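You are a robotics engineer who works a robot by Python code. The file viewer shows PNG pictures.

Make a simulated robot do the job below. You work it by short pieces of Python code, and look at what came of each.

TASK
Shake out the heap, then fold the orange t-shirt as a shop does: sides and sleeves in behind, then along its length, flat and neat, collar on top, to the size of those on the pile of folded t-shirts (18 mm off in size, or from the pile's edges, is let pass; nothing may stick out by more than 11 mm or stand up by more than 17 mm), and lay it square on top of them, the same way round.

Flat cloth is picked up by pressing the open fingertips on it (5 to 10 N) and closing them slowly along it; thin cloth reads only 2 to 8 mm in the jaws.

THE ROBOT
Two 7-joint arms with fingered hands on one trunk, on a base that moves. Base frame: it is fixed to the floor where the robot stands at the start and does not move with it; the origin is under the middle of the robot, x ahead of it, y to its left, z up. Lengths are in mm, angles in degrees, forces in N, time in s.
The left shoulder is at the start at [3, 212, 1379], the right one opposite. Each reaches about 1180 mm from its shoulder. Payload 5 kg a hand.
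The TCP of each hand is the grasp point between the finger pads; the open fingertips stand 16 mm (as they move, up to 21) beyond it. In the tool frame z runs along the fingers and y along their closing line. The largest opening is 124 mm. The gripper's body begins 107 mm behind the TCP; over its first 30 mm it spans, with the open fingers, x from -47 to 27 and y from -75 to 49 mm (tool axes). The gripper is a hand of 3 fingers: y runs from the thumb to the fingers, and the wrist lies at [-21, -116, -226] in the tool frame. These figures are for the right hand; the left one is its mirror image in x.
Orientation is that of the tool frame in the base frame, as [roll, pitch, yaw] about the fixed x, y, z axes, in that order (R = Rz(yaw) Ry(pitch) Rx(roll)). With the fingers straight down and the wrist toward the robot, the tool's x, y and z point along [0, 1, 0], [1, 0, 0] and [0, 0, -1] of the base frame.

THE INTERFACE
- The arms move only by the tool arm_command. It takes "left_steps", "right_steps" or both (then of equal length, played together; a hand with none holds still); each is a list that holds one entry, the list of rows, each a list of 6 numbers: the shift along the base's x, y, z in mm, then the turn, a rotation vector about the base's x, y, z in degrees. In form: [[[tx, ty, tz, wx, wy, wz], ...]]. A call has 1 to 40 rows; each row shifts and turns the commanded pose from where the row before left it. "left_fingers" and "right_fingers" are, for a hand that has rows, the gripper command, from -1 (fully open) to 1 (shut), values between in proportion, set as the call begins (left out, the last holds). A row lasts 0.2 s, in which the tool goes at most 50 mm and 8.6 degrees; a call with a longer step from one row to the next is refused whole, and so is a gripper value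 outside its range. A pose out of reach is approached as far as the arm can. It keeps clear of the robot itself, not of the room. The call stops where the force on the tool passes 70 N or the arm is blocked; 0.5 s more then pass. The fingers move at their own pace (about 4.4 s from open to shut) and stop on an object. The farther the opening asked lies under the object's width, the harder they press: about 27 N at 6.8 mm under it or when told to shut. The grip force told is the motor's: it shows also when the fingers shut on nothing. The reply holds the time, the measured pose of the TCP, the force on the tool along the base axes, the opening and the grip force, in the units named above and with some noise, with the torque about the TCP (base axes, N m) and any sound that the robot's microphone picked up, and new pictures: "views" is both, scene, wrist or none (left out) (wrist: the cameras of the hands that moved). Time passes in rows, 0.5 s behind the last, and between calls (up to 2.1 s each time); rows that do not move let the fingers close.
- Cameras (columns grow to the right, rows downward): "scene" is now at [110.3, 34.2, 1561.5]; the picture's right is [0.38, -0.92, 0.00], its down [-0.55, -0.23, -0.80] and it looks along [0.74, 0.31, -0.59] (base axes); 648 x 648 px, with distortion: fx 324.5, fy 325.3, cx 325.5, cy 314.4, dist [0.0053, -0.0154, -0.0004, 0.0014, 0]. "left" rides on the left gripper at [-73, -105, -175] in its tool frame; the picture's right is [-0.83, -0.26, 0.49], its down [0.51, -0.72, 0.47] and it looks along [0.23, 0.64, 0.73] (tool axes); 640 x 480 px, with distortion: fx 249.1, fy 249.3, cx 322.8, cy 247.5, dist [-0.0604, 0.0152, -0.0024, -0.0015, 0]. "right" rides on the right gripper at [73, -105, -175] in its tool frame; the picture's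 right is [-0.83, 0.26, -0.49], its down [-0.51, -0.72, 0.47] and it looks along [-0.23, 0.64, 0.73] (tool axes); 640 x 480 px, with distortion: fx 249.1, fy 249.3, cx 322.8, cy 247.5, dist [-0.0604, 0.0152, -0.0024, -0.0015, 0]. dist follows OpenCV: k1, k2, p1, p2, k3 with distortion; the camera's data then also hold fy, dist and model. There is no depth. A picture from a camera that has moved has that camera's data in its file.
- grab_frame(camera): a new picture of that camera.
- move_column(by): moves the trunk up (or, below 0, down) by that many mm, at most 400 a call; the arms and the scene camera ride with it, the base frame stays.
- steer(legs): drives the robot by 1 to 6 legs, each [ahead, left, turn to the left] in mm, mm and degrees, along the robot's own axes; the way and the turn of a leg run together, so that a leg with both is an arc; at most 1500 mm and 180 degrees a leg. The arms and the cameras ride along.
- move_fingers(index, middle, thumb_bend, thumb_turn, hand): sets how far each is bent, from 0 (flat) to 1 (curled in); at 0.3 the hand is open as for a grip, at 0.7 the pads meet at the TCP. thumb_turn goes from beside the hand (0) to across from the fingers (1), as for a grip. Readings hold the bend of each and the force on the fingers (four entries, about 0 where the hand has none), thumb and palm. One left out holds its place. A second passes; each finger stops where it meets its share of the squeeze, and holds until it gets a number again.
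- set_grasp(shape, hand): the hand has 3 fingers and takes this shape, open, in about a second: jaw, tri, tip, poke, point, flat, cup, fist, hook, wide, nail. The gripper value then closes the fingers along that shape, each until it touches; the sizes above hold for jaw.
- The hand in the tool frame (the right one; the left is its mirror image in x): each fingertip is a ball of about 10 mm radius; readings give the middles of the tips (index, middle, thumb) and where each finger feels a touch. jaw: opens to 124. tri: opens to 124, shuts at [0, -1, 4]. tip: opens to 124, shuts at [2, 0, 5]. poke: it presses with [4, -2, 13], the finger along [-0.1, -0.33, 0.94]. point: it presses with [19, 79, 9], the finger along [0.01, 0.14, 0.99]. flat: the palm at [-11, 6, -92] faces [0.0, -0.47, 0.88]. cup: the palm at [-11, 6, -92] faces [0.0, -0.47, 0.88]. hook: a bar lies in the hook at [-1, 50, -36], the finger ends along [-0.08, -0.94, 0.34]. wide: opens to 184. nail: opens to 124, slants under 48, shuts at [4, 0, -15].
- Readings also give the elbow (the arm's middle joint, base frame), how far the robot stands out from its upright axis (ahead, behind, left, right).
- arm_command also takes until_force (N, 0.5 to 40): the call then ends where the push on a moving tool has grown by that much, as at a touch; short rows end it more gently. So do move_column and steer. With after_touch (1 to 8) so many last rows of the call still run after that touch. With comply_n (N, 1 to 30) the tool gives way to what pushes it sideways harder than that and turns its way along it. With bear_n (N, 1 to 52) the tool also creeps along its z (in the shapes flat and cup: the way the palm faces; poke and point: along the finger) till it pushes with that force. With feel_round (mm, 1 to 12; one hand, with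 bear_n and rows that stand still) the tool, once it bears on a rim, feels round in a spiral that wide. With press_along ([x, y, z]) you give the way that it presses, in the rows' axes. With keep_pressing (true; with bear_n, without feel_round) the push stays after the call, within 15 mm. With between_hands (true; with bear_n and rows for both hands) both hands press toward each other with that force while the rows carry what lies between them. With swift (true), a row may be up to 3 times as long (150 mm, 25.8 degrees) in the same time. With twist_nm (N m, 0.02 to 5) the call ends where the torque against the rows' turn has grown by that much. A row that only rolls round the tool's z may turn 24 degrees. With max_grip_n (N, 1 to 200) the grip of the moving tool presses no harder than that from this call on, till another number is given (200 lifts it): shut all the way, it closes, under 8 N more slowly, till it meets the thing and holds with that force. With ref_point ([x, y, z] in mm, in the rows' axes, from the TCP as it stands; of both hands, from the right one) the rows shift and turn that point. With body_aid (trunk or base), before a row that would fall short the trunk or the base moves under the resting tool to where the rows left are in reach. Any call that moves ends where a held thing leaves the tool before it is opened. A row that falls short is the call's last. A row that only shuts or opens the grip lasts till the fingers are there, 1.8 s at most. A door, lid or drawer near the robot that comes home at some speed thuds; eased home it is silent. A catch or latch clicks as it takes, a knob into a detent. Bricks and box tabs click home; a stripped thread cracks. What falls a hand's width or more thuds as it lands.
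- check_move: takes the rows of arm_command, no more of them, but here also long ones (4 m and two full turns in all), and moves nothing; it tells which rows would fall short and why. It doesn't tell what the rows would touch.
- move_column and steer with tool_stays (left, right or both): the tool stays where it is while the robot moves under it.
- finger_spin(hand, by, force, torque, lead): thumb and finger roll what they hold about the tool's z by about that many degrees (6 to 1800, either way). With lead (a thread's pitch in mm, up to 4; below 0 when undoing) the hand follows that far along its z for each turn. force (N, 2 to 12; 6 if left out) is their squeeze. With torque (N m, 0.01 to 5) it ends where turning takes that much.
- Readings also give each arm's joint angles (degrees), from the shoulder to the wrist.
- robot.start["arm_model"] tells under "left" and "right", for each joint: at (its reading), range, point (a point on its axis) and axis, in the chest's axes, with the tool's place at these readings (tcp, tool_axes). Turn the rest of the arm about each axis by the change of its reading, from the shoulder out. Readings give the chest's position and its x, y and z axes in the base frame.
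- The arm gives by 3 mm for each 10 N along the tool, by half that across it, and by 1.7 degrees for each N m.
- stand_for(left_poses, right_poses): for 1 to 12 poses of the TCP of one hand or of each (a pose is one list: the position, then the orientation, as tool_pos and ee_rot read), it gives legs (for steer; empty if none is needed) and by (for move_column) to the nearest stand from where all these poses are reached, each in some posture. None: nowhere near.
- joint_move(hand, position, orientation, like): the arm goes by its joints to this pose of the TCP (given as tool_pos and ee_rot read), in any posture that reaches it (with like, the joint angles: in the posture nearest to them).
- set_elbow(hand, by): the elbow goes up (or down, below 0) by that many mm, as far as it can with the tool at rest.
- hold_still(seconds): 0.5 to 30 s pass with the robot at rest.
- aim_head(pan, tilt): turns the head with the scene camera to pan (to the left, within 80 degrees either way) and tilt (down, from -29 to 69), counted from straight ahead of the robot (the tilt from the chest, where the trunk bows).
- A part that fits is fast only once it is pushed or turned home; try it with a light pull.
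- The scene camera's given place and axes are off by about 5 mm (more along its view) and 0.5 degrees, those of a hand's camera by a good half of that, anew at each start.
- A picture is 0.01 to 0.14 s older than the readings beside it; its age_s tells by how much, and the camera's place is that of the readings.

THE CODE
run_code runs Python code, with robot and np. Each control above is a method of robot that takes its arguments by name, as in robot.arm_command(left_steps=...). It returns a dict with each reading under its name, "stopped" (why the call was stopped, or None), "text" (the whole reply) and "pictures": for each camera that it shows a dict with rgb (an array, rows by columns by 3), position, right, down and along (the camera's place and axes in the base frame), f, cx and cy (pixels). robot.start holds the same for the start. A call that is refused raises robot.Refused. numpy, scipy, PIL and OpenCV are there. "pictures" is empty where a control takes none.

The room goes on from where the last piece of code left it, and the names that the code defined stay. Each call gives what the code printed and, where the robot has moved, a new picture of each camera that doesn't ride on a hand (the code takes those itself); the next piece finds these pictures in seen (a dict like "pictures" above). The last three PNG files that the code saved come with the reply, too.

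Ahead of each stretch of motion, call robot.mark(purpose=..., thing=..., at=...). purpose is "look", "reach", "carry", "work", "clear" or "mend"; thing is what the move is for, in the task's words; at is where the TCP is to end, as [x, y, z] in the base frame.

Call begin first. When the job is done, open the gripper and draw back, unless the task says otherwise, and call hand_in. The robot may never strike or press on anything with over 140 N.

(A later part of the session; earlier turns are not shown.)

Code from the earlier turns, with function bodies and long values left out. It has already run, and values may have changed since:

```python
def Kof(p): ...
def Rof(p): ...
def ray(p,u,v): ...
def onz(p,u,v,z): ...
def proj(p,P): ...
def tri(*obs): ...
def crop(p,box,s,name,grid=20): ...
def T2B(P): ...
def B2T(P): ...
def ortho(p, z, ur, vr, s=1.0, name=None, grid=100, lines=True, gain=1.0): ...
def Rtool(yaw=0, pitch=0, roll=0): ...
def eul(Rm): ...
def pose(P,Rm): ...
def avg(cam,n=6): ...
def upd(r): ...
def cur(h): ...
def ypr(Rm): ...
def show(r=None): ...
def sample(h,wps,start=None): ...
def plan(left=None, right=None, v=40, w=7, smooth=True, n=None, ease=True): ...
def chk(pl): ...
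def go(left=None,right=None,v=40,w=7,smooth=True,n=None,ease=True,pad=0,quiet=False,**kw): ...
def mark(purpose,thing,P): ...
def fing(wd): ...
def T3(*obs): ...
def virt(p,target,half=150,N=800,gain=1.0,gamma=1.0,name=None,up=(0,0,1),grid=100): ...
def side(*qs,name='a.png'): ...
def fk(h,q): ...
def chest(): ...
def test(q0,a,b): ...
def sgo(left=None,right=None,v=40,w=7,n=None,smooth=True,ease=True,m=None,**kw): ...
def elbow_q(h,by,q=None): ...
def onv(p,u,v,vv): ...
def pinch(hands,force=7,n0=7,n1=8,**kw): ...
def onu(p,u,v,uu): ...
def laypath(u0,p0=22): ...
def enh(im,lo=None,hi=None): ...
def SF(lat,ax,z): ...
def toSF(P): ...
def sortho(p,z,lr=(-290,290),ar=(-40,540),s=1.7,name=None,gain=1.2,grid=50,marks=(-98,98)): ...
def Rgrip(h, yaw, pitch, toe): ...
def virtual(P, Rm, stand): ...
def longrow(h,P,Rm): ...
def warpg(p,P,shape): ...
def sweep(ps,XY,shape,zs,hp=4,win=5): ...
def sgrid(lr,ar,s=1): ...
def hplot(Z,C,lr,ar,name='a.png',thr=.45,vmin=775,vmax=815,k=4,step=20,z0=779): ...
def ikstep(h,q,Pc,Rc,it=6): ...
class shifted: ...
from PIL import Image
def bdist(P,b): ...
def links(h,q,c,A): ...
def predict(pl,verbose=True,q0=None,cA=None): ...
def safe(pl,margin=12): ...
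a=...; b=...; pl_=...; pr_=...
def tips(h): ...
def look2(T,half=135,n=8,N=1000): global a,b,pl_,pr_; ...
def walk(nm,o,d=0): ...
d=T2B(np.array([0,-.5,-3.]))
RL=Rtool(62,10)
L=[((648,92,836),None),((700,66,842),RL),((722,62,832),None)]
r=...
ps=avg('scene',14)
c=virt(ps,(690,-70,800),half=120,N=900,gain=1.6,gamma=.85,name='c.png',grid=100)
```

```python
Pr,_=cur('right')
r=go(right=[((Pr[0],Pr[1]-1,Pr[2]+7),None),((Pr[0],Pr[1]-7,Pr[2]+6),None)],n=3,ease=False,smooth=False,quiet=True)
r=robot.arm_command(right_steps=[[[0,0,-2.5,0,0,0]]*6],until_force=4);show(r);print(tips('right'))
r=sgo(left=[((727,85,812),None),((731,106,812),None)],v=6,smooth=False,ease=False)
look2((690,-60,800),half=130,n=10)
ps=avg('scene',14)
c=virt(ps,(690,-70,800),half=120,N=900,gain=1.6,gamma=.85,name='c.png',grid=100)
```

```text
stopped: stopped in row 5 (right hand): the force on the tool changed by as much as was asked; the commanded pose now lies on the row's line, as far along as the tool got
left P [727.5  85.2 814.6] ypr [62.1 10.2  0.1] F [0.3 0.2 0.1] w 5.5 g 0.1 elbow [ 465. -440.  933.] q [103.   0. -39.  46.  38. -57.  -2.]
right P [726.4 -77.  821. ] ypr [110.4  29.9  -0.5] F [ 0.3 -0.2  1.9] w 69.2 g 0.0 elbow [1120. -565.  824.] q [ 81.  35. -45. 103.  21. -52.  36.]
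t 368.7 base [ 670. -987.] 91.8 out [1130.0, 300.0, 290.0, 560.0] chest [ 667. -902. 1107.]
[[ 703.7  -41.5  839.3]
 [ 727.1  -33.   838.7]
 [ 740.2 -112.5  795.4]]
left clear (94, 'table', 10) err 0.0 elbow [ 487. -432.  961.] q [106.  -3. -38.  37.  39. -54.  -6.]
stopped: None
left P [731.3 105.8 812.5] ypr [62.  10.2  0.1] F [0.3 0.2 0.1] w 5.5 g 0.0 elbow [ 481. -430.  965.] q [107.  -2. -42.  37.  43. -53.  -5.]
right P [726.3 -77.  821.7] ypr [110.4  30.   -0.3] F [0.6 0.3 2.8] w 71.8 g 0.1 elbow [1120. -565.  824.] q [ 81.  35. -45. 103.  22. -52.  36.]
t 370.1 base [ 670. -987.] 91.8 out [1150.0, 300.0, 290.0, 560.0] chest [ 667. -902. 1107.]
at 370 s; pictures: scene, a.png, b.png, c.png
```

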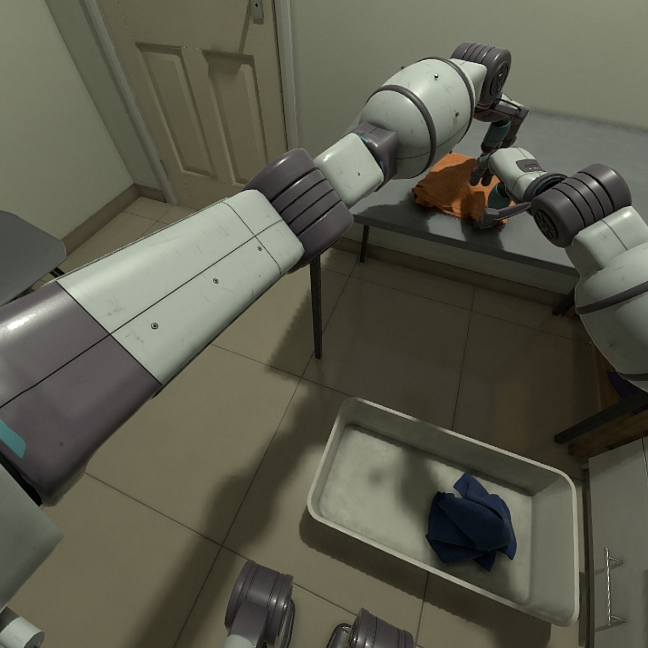

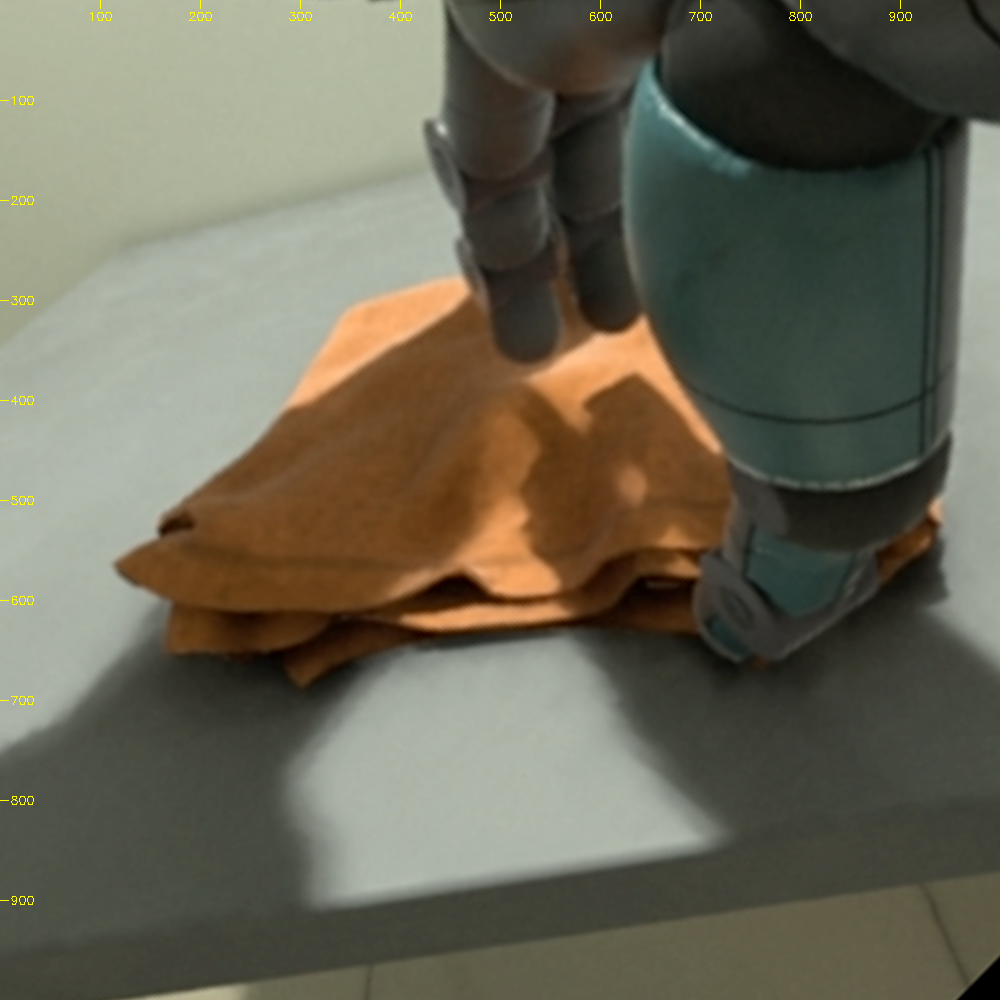

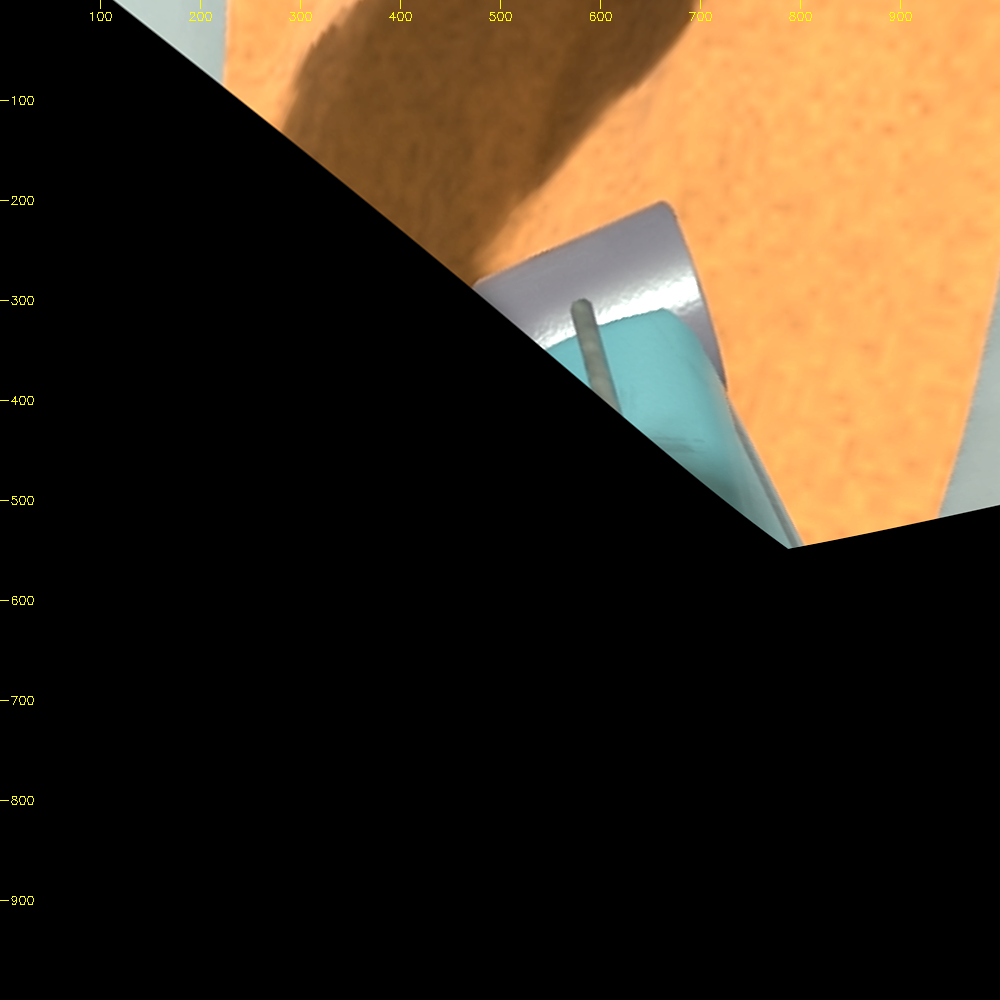

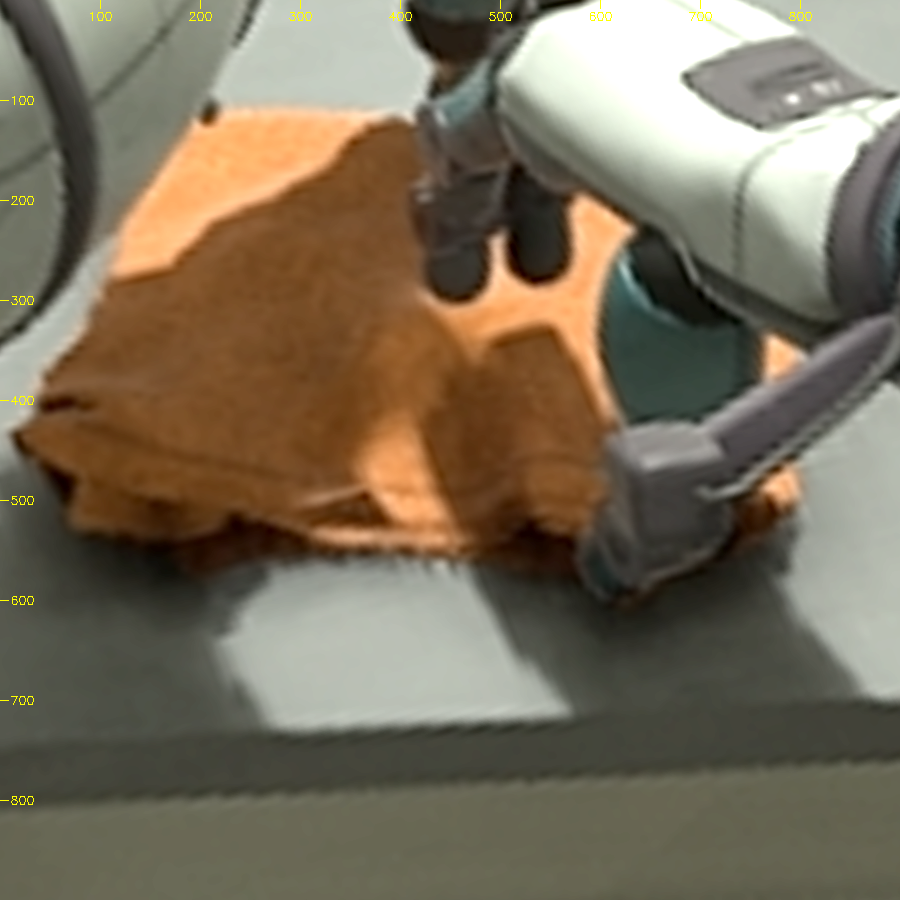

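```python
r=sgo(left=[((731,104,832),None),((724,68,832),None),((722,62,814),None)],v=16,m=('mend','hem flap of the orange t-shirt',(727,86,806)),quiet=True)
r=robot.arm_command(left_steps=[[[0,0,-1.5,0,0,0]]*9],until_force=1.0);show(r);print(tips('left'))
Pl,_=cur('left')
r=sgo(left=[((Pl[0]+4,Pl[1]+22,Pl[2]),None)],v=5,smooth=False,ease=False)
look2((690,-60,800),half=130,n=10)
ps=avg('scene',14)
c=virt(ps,(690,-70,800),half=120,N=900,gain=1.6,gamma=.85,name='c.png',grid=100)
```

```text
left clear (96, 'table', 10) err 0.0 elbow [ 432. -447.  917.] q [101.   4. -43.  55.  40. -59.   3.]
stopped: stopped in row 8 (left hand): the force on the tool changed by as much as was asked; the commanded pose now lies on the row's line, as far along as the tool got
left P [721.2  61.8 805.3] ypr [62.1 10.2  0.1] F [0.4 0.5 0.7] w 5.7 g 0.1 elbow [ 433. -449.  911.] q [100.   4. -42.  55.  39. -59.   3.]
right P [726.2 -77.4 821.9] ypr [110.4  30.   -0.3] F [-0.4  0.1  1.3] w 71.2 g 0.1 elbow [1120. -565.  824.] q [ 81.  35. -45. 104.  21. -52.  36.]
t 374.0 base [ 670. -987.] 91.8 out [1100.0, 300.0, 320.0, 560.0] chest [ 667. -901. 1107.]
[[734.8  70.  802.5]
 [713.5  81.5 802.9]
 [715.3  50.8 798.8]]
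left clear (87, 'table', 10) err 0.0 elbow [ 454. -440.  932.] q [103.   1. -42.  47.  40. -56.  -0.]
stopped: None
left P [725.9  83.8 805.3] ypr [62.  10.1  0.1] F [-0.  -0.1  0.4] w 5.9 g 0.0 elbow [ 455. -440.  933.] q [103.   1. -42.  47.  40. -56.  -1.]
right P [726.3 -77.3 822. ] ypr [110.4  30.   -0.3] F [ 0.3 -0.5  0.9] w 71.1 g 0.0 elbow [1121. -565.  824.] q [ 81.  35. -45. 104.  21. -52.  36.]
t 375.6 base [ 670. -987.] 91.8 out [1130.0, 300.0, 290.0, 560.0] chest [ 667. -901. 1107.]
at 376 s; pictures: scene, a.png, b.png, c.png
```

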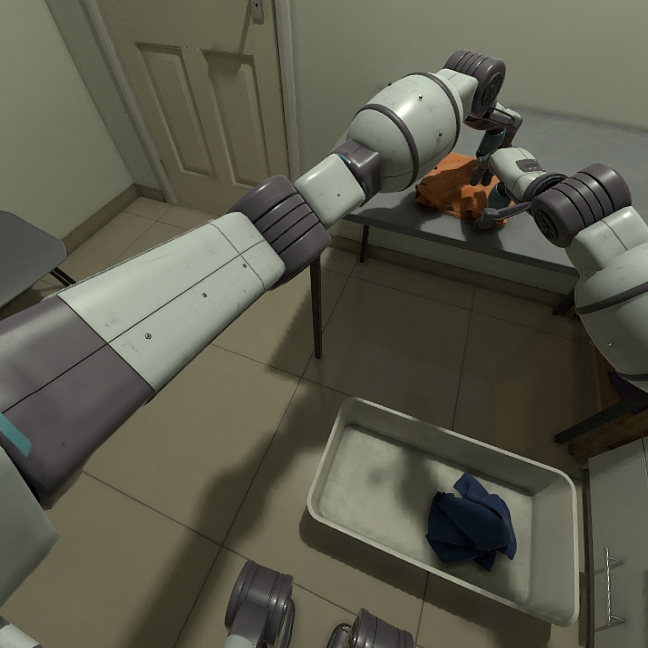

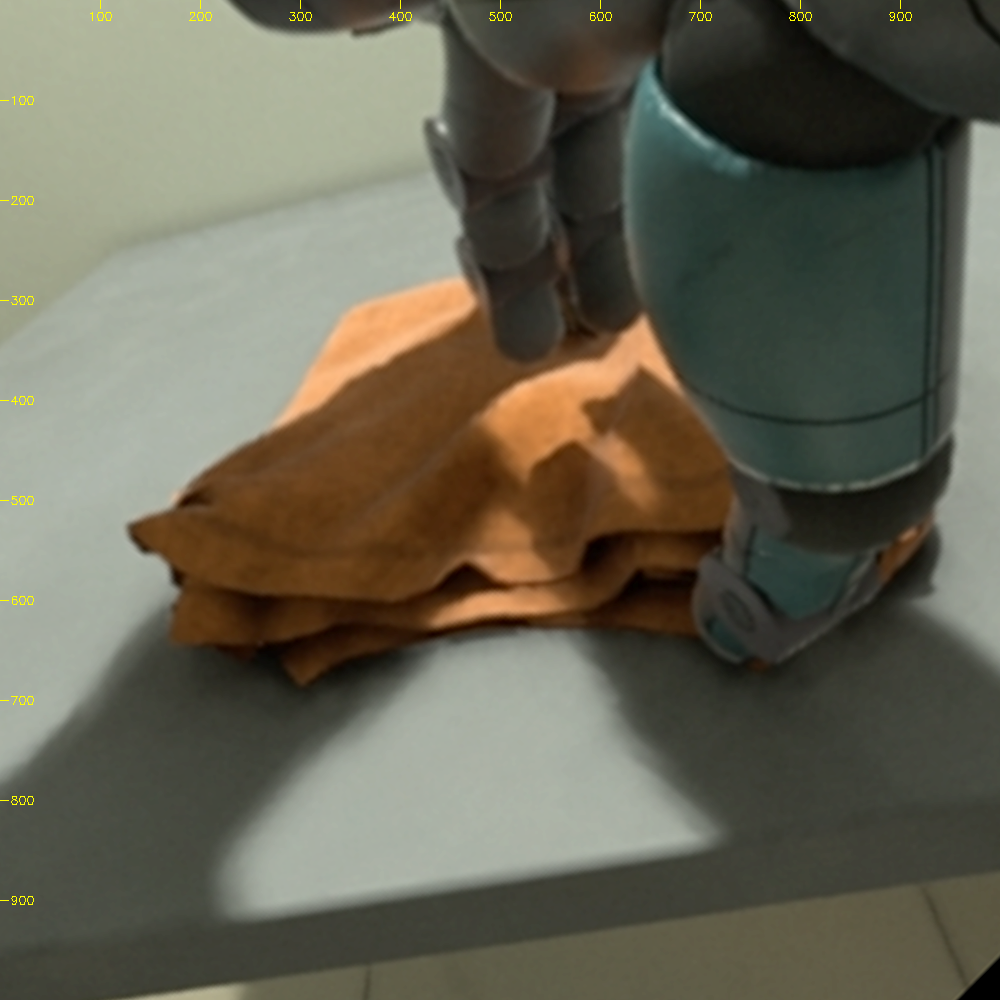

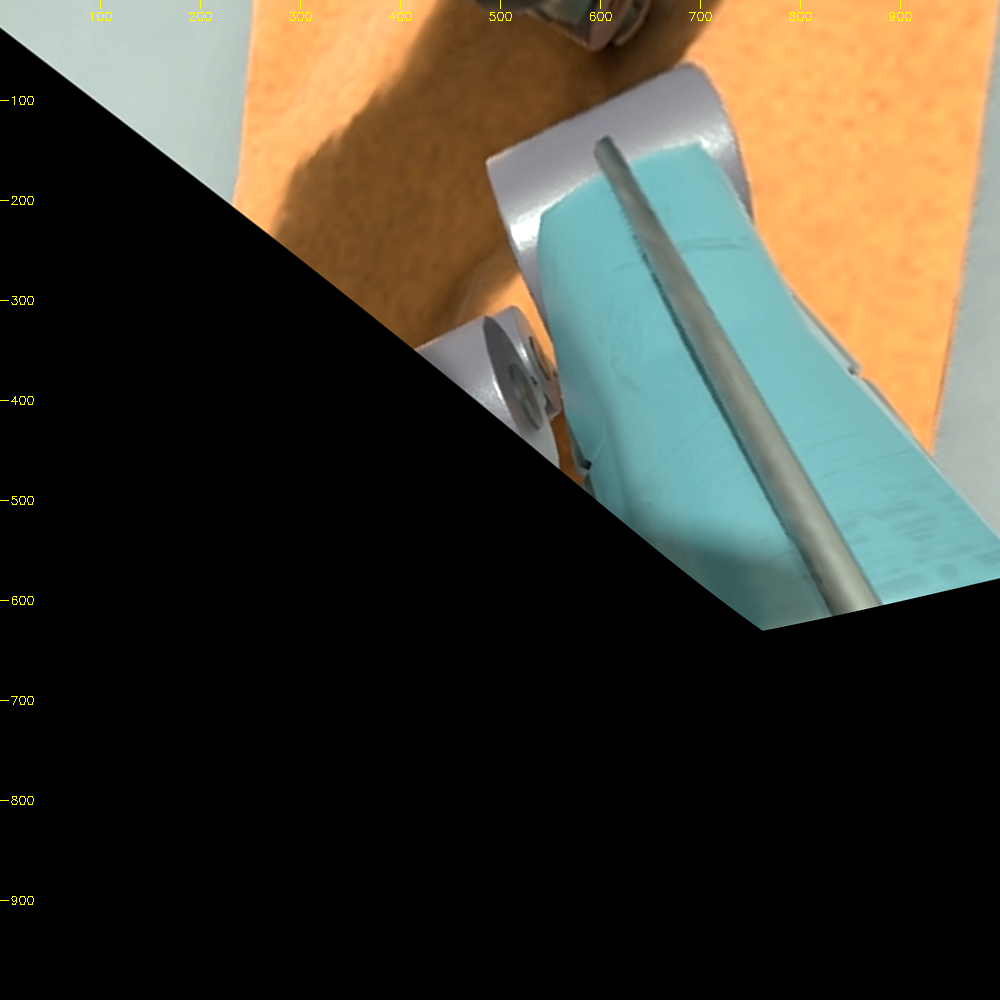

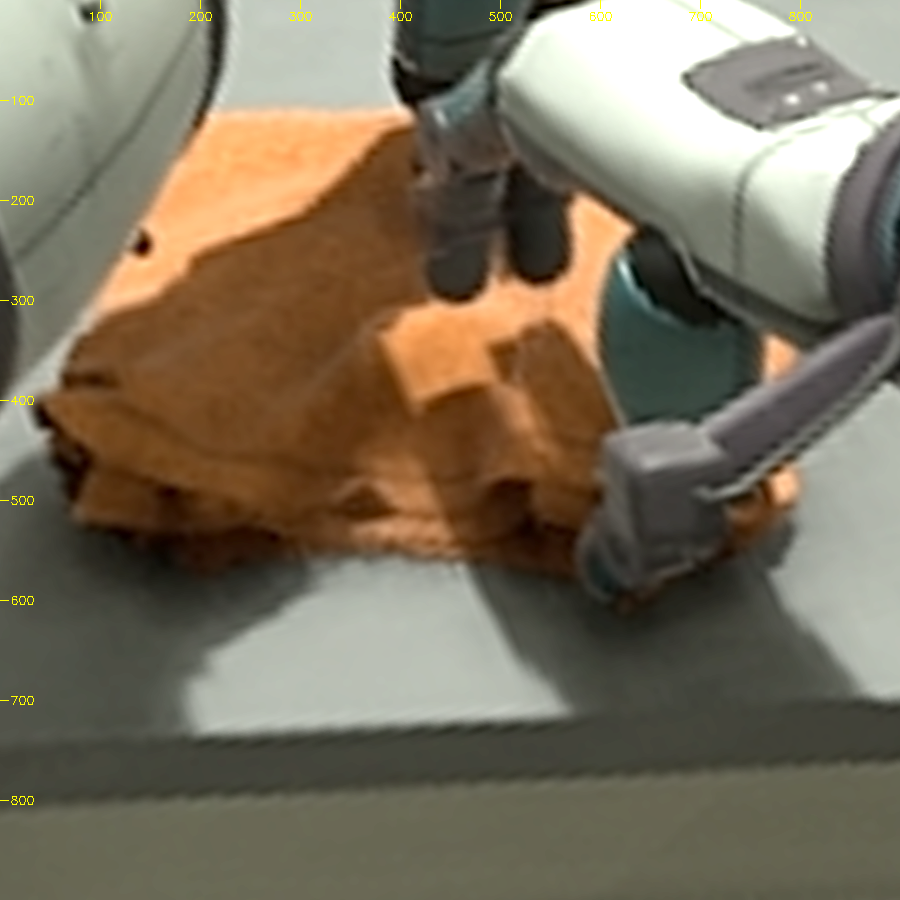

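```python
Pl,_=cur('left');Pr,_=cur('right')
RL=Rtool(64,4); RR=Rtool(108,4)
L=[((Pl[0],Pl[1],835),None),((660,40,880),None),((625,-20,895),RL)]
R=[((Pr[0]+2,Pr[1]-4,848),None),((760,-75,880),None),((782,-45,895),RR)]
r=sgo(left=L,right=R,v=28,w=6,m=('reach','folded orange t-shirt',(625,-20,895)),left_fingers=fing(20),right_fingers=fing(20))
look2((700,0,800),half=150,n=14)
ps=avg('scene',14)
c=virt(ps,(690,-50,800),half=125,N=900,gain=1.6,gamma=.85,name='c.png',grid=100)
```

```text
left clear (98, 'table', 10) err 0.0 elbow [ 336. -464.  913.] q [ 99.  16. -40.  76.  43. -79.   9.]
right clear (97, 'table', 10) err 0.0 elbow [1097. -482.  938.] q [101.  32. -48.  87.  48. -77.  23.]
stopped: None
left P [624.1 -19.6 894.3] ypr [63.9  4.2 -0.1] F [0.2 0.1 0. ] w 19.6 g 0.1 elbow [ 336. -464.  912.] q [ 99.  16. -40.  76.  43. -79.   9.]
right P [781.4 -44.9 893.9] ypr [ 1.081e+02  4.000e+00 -1.000e-01] F [-0.5 -0.7 -0.5] w 18.6 g 0.1 elbow [1095. -481.  936.] q [100.  32. -47.  87.  48. -78.  23.]
t 378.2 base [ 670. -987.] 91.8 out [1030.0, 300.0, 410.0, 540.0] chest [ 667. -901. 1107.]
at 378 s; pictures: scene, a.png, b.png, c.png
```

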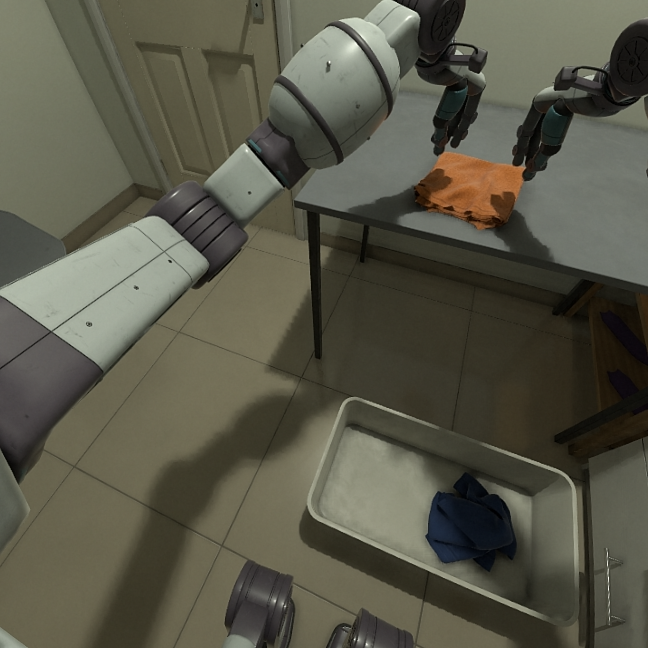

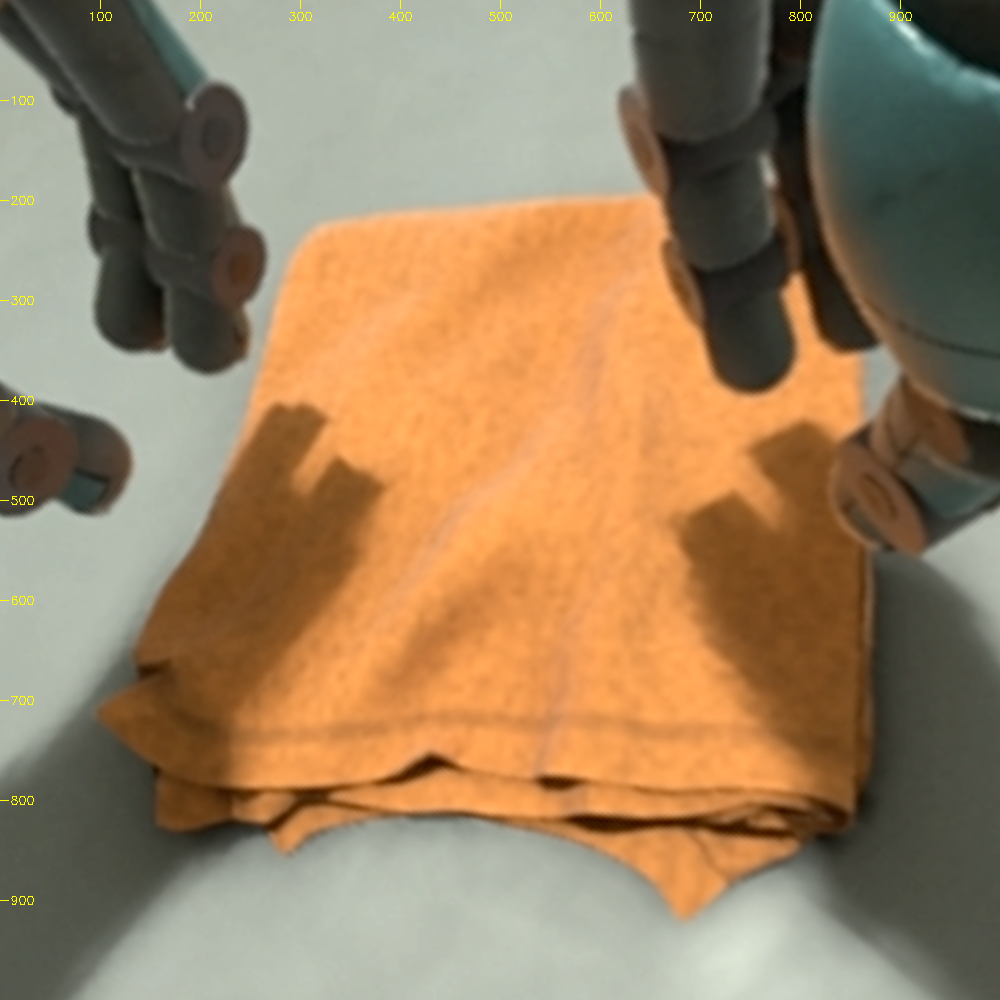

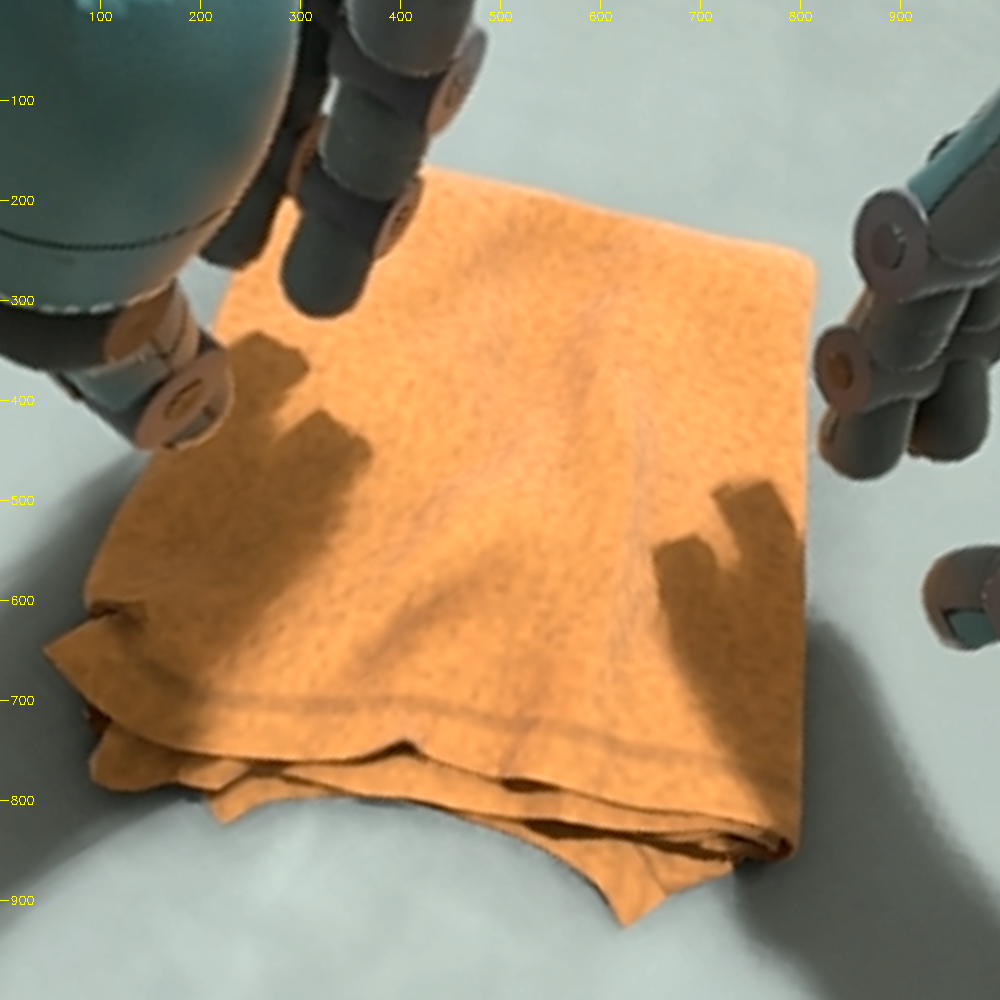

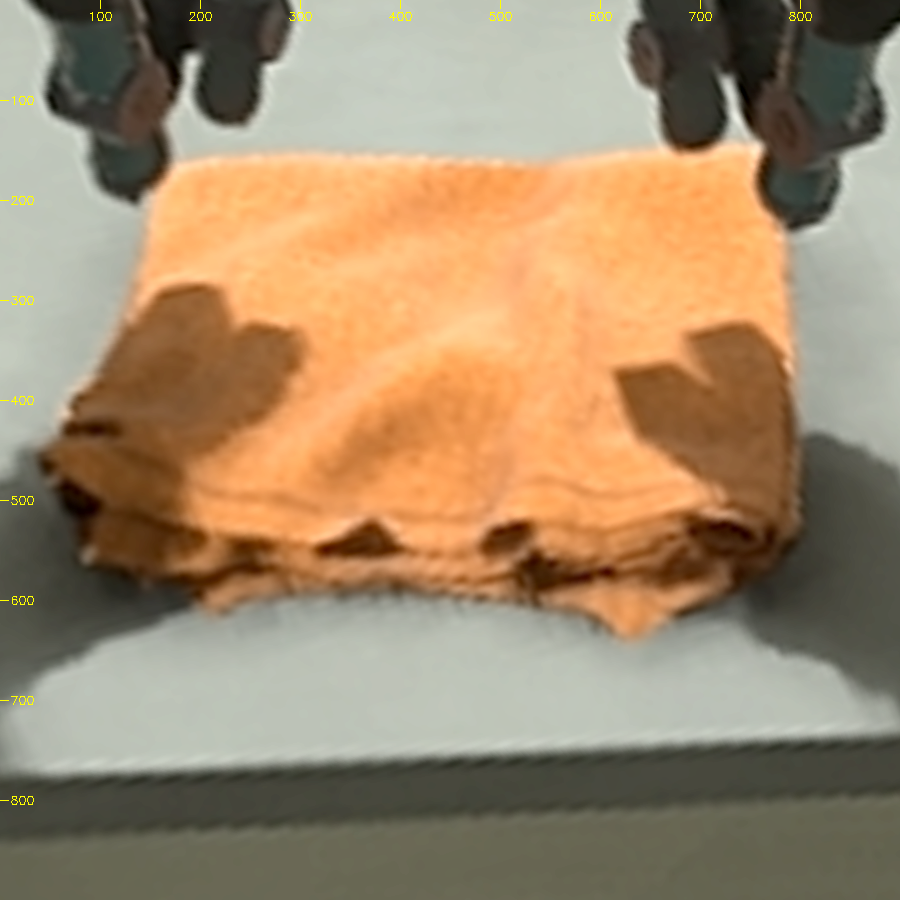

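```python
F=[('tipL',(288,855),(224,823)),('tipR',(685,919),(627,927)),('outer',(96,712),(44,652)),('kink',(134,660),(84,603)),('inner',(160,826),(92,775)),('hemR',(853,812),(795,850)),('arch',(435,757),(405,742)),('seamL',(262,826),(207,795))]
for nm,pa,pb in F: print(nm,T3((a,*pa),(b,*pb)))
# remove the relative offset of the two cameras with the collar tips (z about 783)
def shiftcam(q,d):
    q=dict(q);q['position']=np.array(q['position'])+T2B(np.array(d,float));return q
for du in (-4,-6,-8):
    a2=shiftcam(a,(du/2,0,0));b2=shiftcam(b,(-du/2,0,0))
    print(du,[(nm,T3((a2,*pa),(b2,*pb))[0].round().tolist()) for nm,pa,pb in F])
ims=[]
for p_ in (pl_,pr_):
    ortho(p_,802,(560,850),(-140,160),s=2.8,name='t.png',grid=20,gain=1.35);ims.append(np.rot90(np.array(Image.open('t.png'))[...,:3],-1))
Image.fromarray(np.hstack(ims)).save('a.png')
```

```text
tipL (array([631.2, -91. , 764.2]), [0.5, 0.5])
tipR (array([ 742.9, -114.6,  770.4]), [0.4, 0.4])
outer (array([583.8, -59.8, 801.8]), [0.2, 0.2])
kink (array([589.9, -43.4, 798. ]), [1.1, 1.1])
inner (array([597. , -84.4, 778. ]), [1.1, 1.1])
hemR (array([786.1, -95.9, 790.5]), [0.3, 0.3])
arch (array([677.6, -70. , 778.9]), [0.7, 0.7])
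seamL (array([626.2, -85.8, 774. ]), [0.1, 0.1])
-4 [('tipL', [633.0, -94.0, 775.0]), ('tipR', [741.0, -117.0, 781.0]), ('outer', [588.0, -64.0, 811.0]), ('kink', [594.0, -48.0, 808.0]), ('inner', [600.0, -87.0, 788.0]), ('hemR', [783.0, -98.0, 800.0]), ('arch', [678.0, -74.0, 789.0]), ('seamL', [629.0, -89.0, 784.0])]
-6 [('tipL', [634.0, -95.0, 780.0]), ('tipR', [740.0, -117.0, 786.0]), ('outer', [590.0, -66.0, 816.0]), ('kink', [596.0, -50.0, 812.0]), ('inner', [602.0, -89.0, 793.0]), ('hemR', [781.0, -100.0, 805.0]), ('arch', [678.0, -75.0, 794.0]), ('seamL', [630.0, -90.0, 789.0])]
-8 [('tipL', [636.0, -97.0, 786.0]), ('tipR', [739.0, -118.0, 791.0]), ('outer', [592.0, -68.0, 821.0]), ('kink', [597.0, -52.0, 817.0]), ('inner', [604.0, -90.0, 798.0]), ('hemR', [780.0, -101.0, 809.0]), ('arch', [679.0, -77.0, 799.0]), ('seamL', [631.0, -92.0, 794.0])]
at 378 s; pictures: t.png, a.png
```

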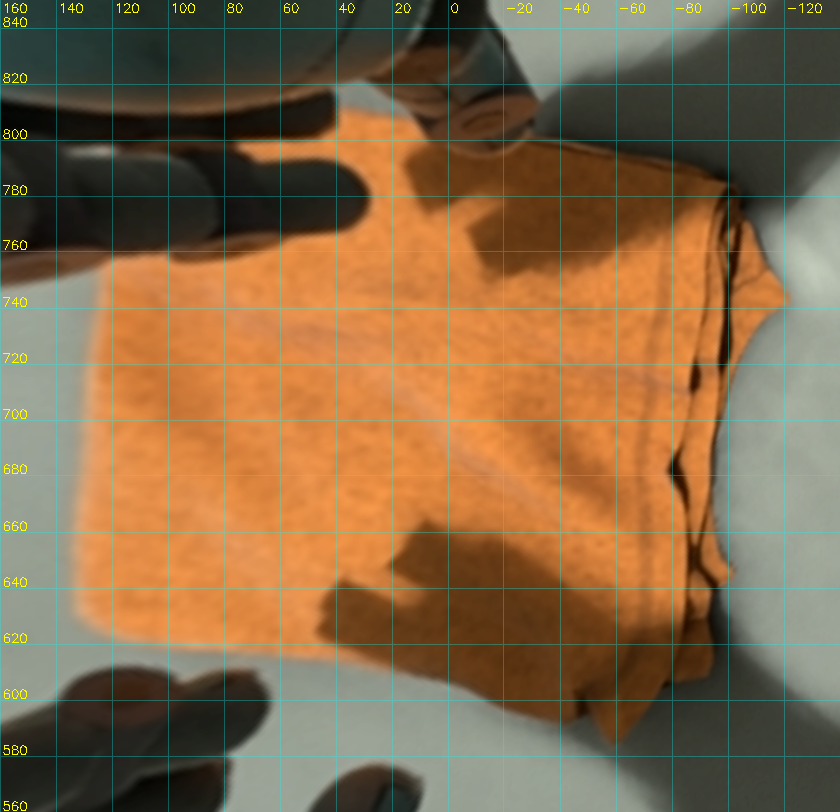

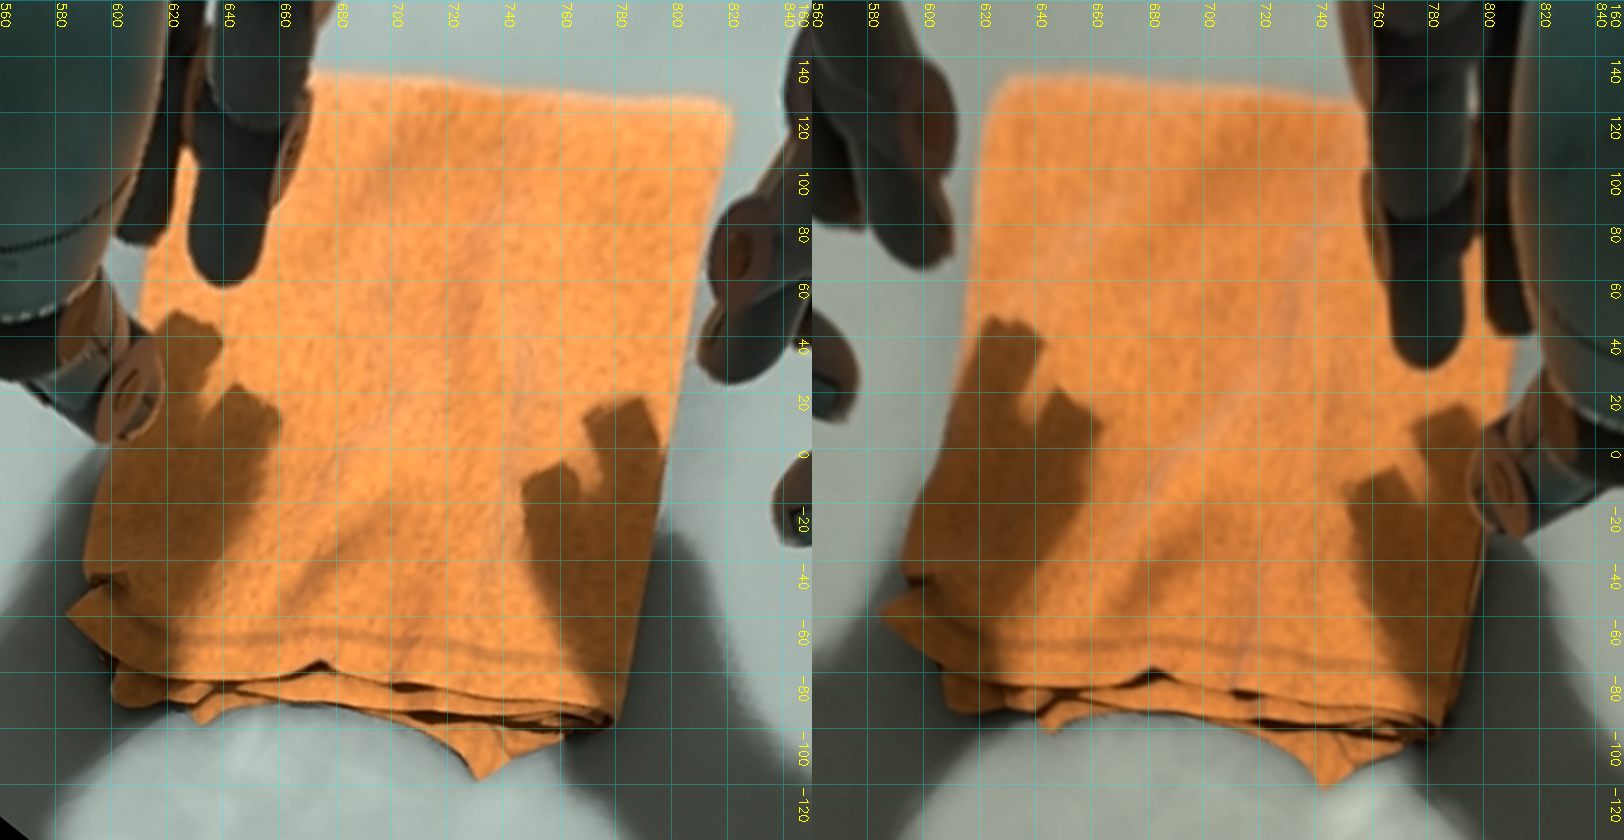

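```python
RL=Rtool(60,2); RR=Rtool(104,2)
r=sgo(left=[((636,8,845),RL),((636,10,822),None)],right=[((765,-13,845),RR),((765,-11,822),None)],v=18,w=5,m=('reach','folded orange t-shirt',(636,10,810)),left_fingers=fing(10),right_fingers=fing(10),quiet=True)
r=robot.arm_command(left_steps=[[[0,0,-2,0,0,0]]*5],right_steps=[[[0,0,-2,0,0,0]]*5],until_force=2.5);show(r)
r=robot.arm_command(left_steps=[[[0]*6]*6],right_steps=[[[0]*6]*6],bear_n=3.5);show(r)
```

```text
left clear (106, 'table', 10) err 0.0 elbow [ 364. -461.  904.] q [ 99.  12. -41.  66.  45. -73.   1.]
right clear (106, 'table', 10) err 0.0 elbow [1060. -473.  916.] q [ 99.  27. -50.  79.  43. -74.  25.]
stopped: None
left P [636.2   9.9 812.6] ypr [60.3  2.1 -0.1] F [0.4 0.3 0.3] w 10.6 g 0.2 elbow [ 366. -463.  899.] q [ 98.  12. -41.  65.  44. -72.   0.]
right P [765.2 -10.7 813. ] ypr [1.04e+02 2.20e+00 1.00e-01] F [-0.2 -0.4  0.3] w 9.5 g 0.1 elbow [1061. -475.  913.] q [ 98.  27. -50.  79.  43. -72.  25.]
t 381.5 base [ 670. -987.] 91.8 out [1060.0, 300.0, 380.0, 500.0] chest [ 667. -902. 1108.]
stopped: None
left P [636.4   9.6 808.1] ypr [60.3  2.1  0. ] F [0.1 0.5 2.3] w 10.4 g 0.0 elbow [ 365. -464.  897.] q [ 98.  12. -41.  65.  44. -72.   0.]
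right P [765.3 -10.8 807.8] ypr [1.039e+02 2.300e+00 1.000e-01] F [-0.4  0.4  1.8] w 11.2 g 0.0 elbow [1061. -476.  910.] q [ 98.  27. -50.  78.  43. -72.  25.]
t 383.1 base [ 670. -987.] 91.8 out [1060.0, 300.0, 380.0, 500.0] chest [ 667. -902. 1108.]
at 383 s; pictures: scene
```

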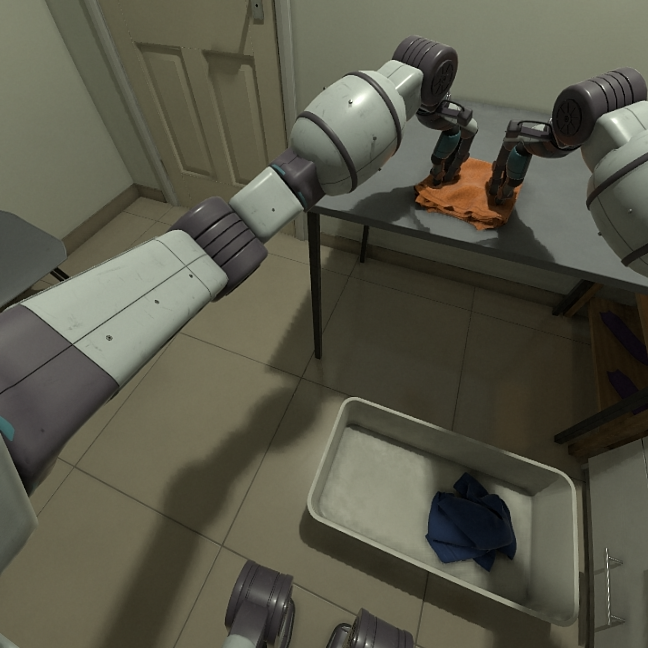

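```python
Pl,_=cur('left');Pr,_=cur('right')
r=sgo(left=[((635,-56,Pl[2]),Rtool(69.5,2))],right=[((766,-56,Pr[2]),Rtool(113,2))],v=9,w=3,m=('carry','folded orange t-shirt to the table edge',(635,-118,808)),bear_n=3)
look2((700,-80,800),half=140,n=10)
ps=avg('scene',10)
c=virt(ps,(700,-100,800),half=125,N=900,gain=1.6,gamma=.85,name='c.png',grid=100)
```

```text
left clear (92, 'table', 10) err 0.0 elbow [ 333. -495.  856.] q [ 91.  16. -41.  82.  36. -79.  17.]
right clear (92, 'table', 10) err 0.0 elbow [1094. -497.  902.] q [ 95.  32. -50.  86.  49. -72.  19.]
stopped: None
left P [635.2 -55.1 805.7] ypr [69.3  1.9 -0.2] F [0.5 2.1 3.1] w 8.6 g 0.0 elbow [ 335. -496.  854.] q [ 91.  16. -41.  82.  36. -79.  17.]
right P [766.5 -55.7 806.5] ypr [ 1.13e+02  1.90e+00 -1.00e-01] F [-0.3  1.2  2.3] w 12.3 g 3.8 elbow [1093. -497.  899.] q [ 95.  31. -49.  86.  48. -72.  18.]
t 385.8 base [ 670. -987.] 91.8 out [1000.0, 300.0, 420.0, 530.0] chest [ 667. -902. 1108.]
at 387 s; pictures: scene, a.png, b.png, c.png
```

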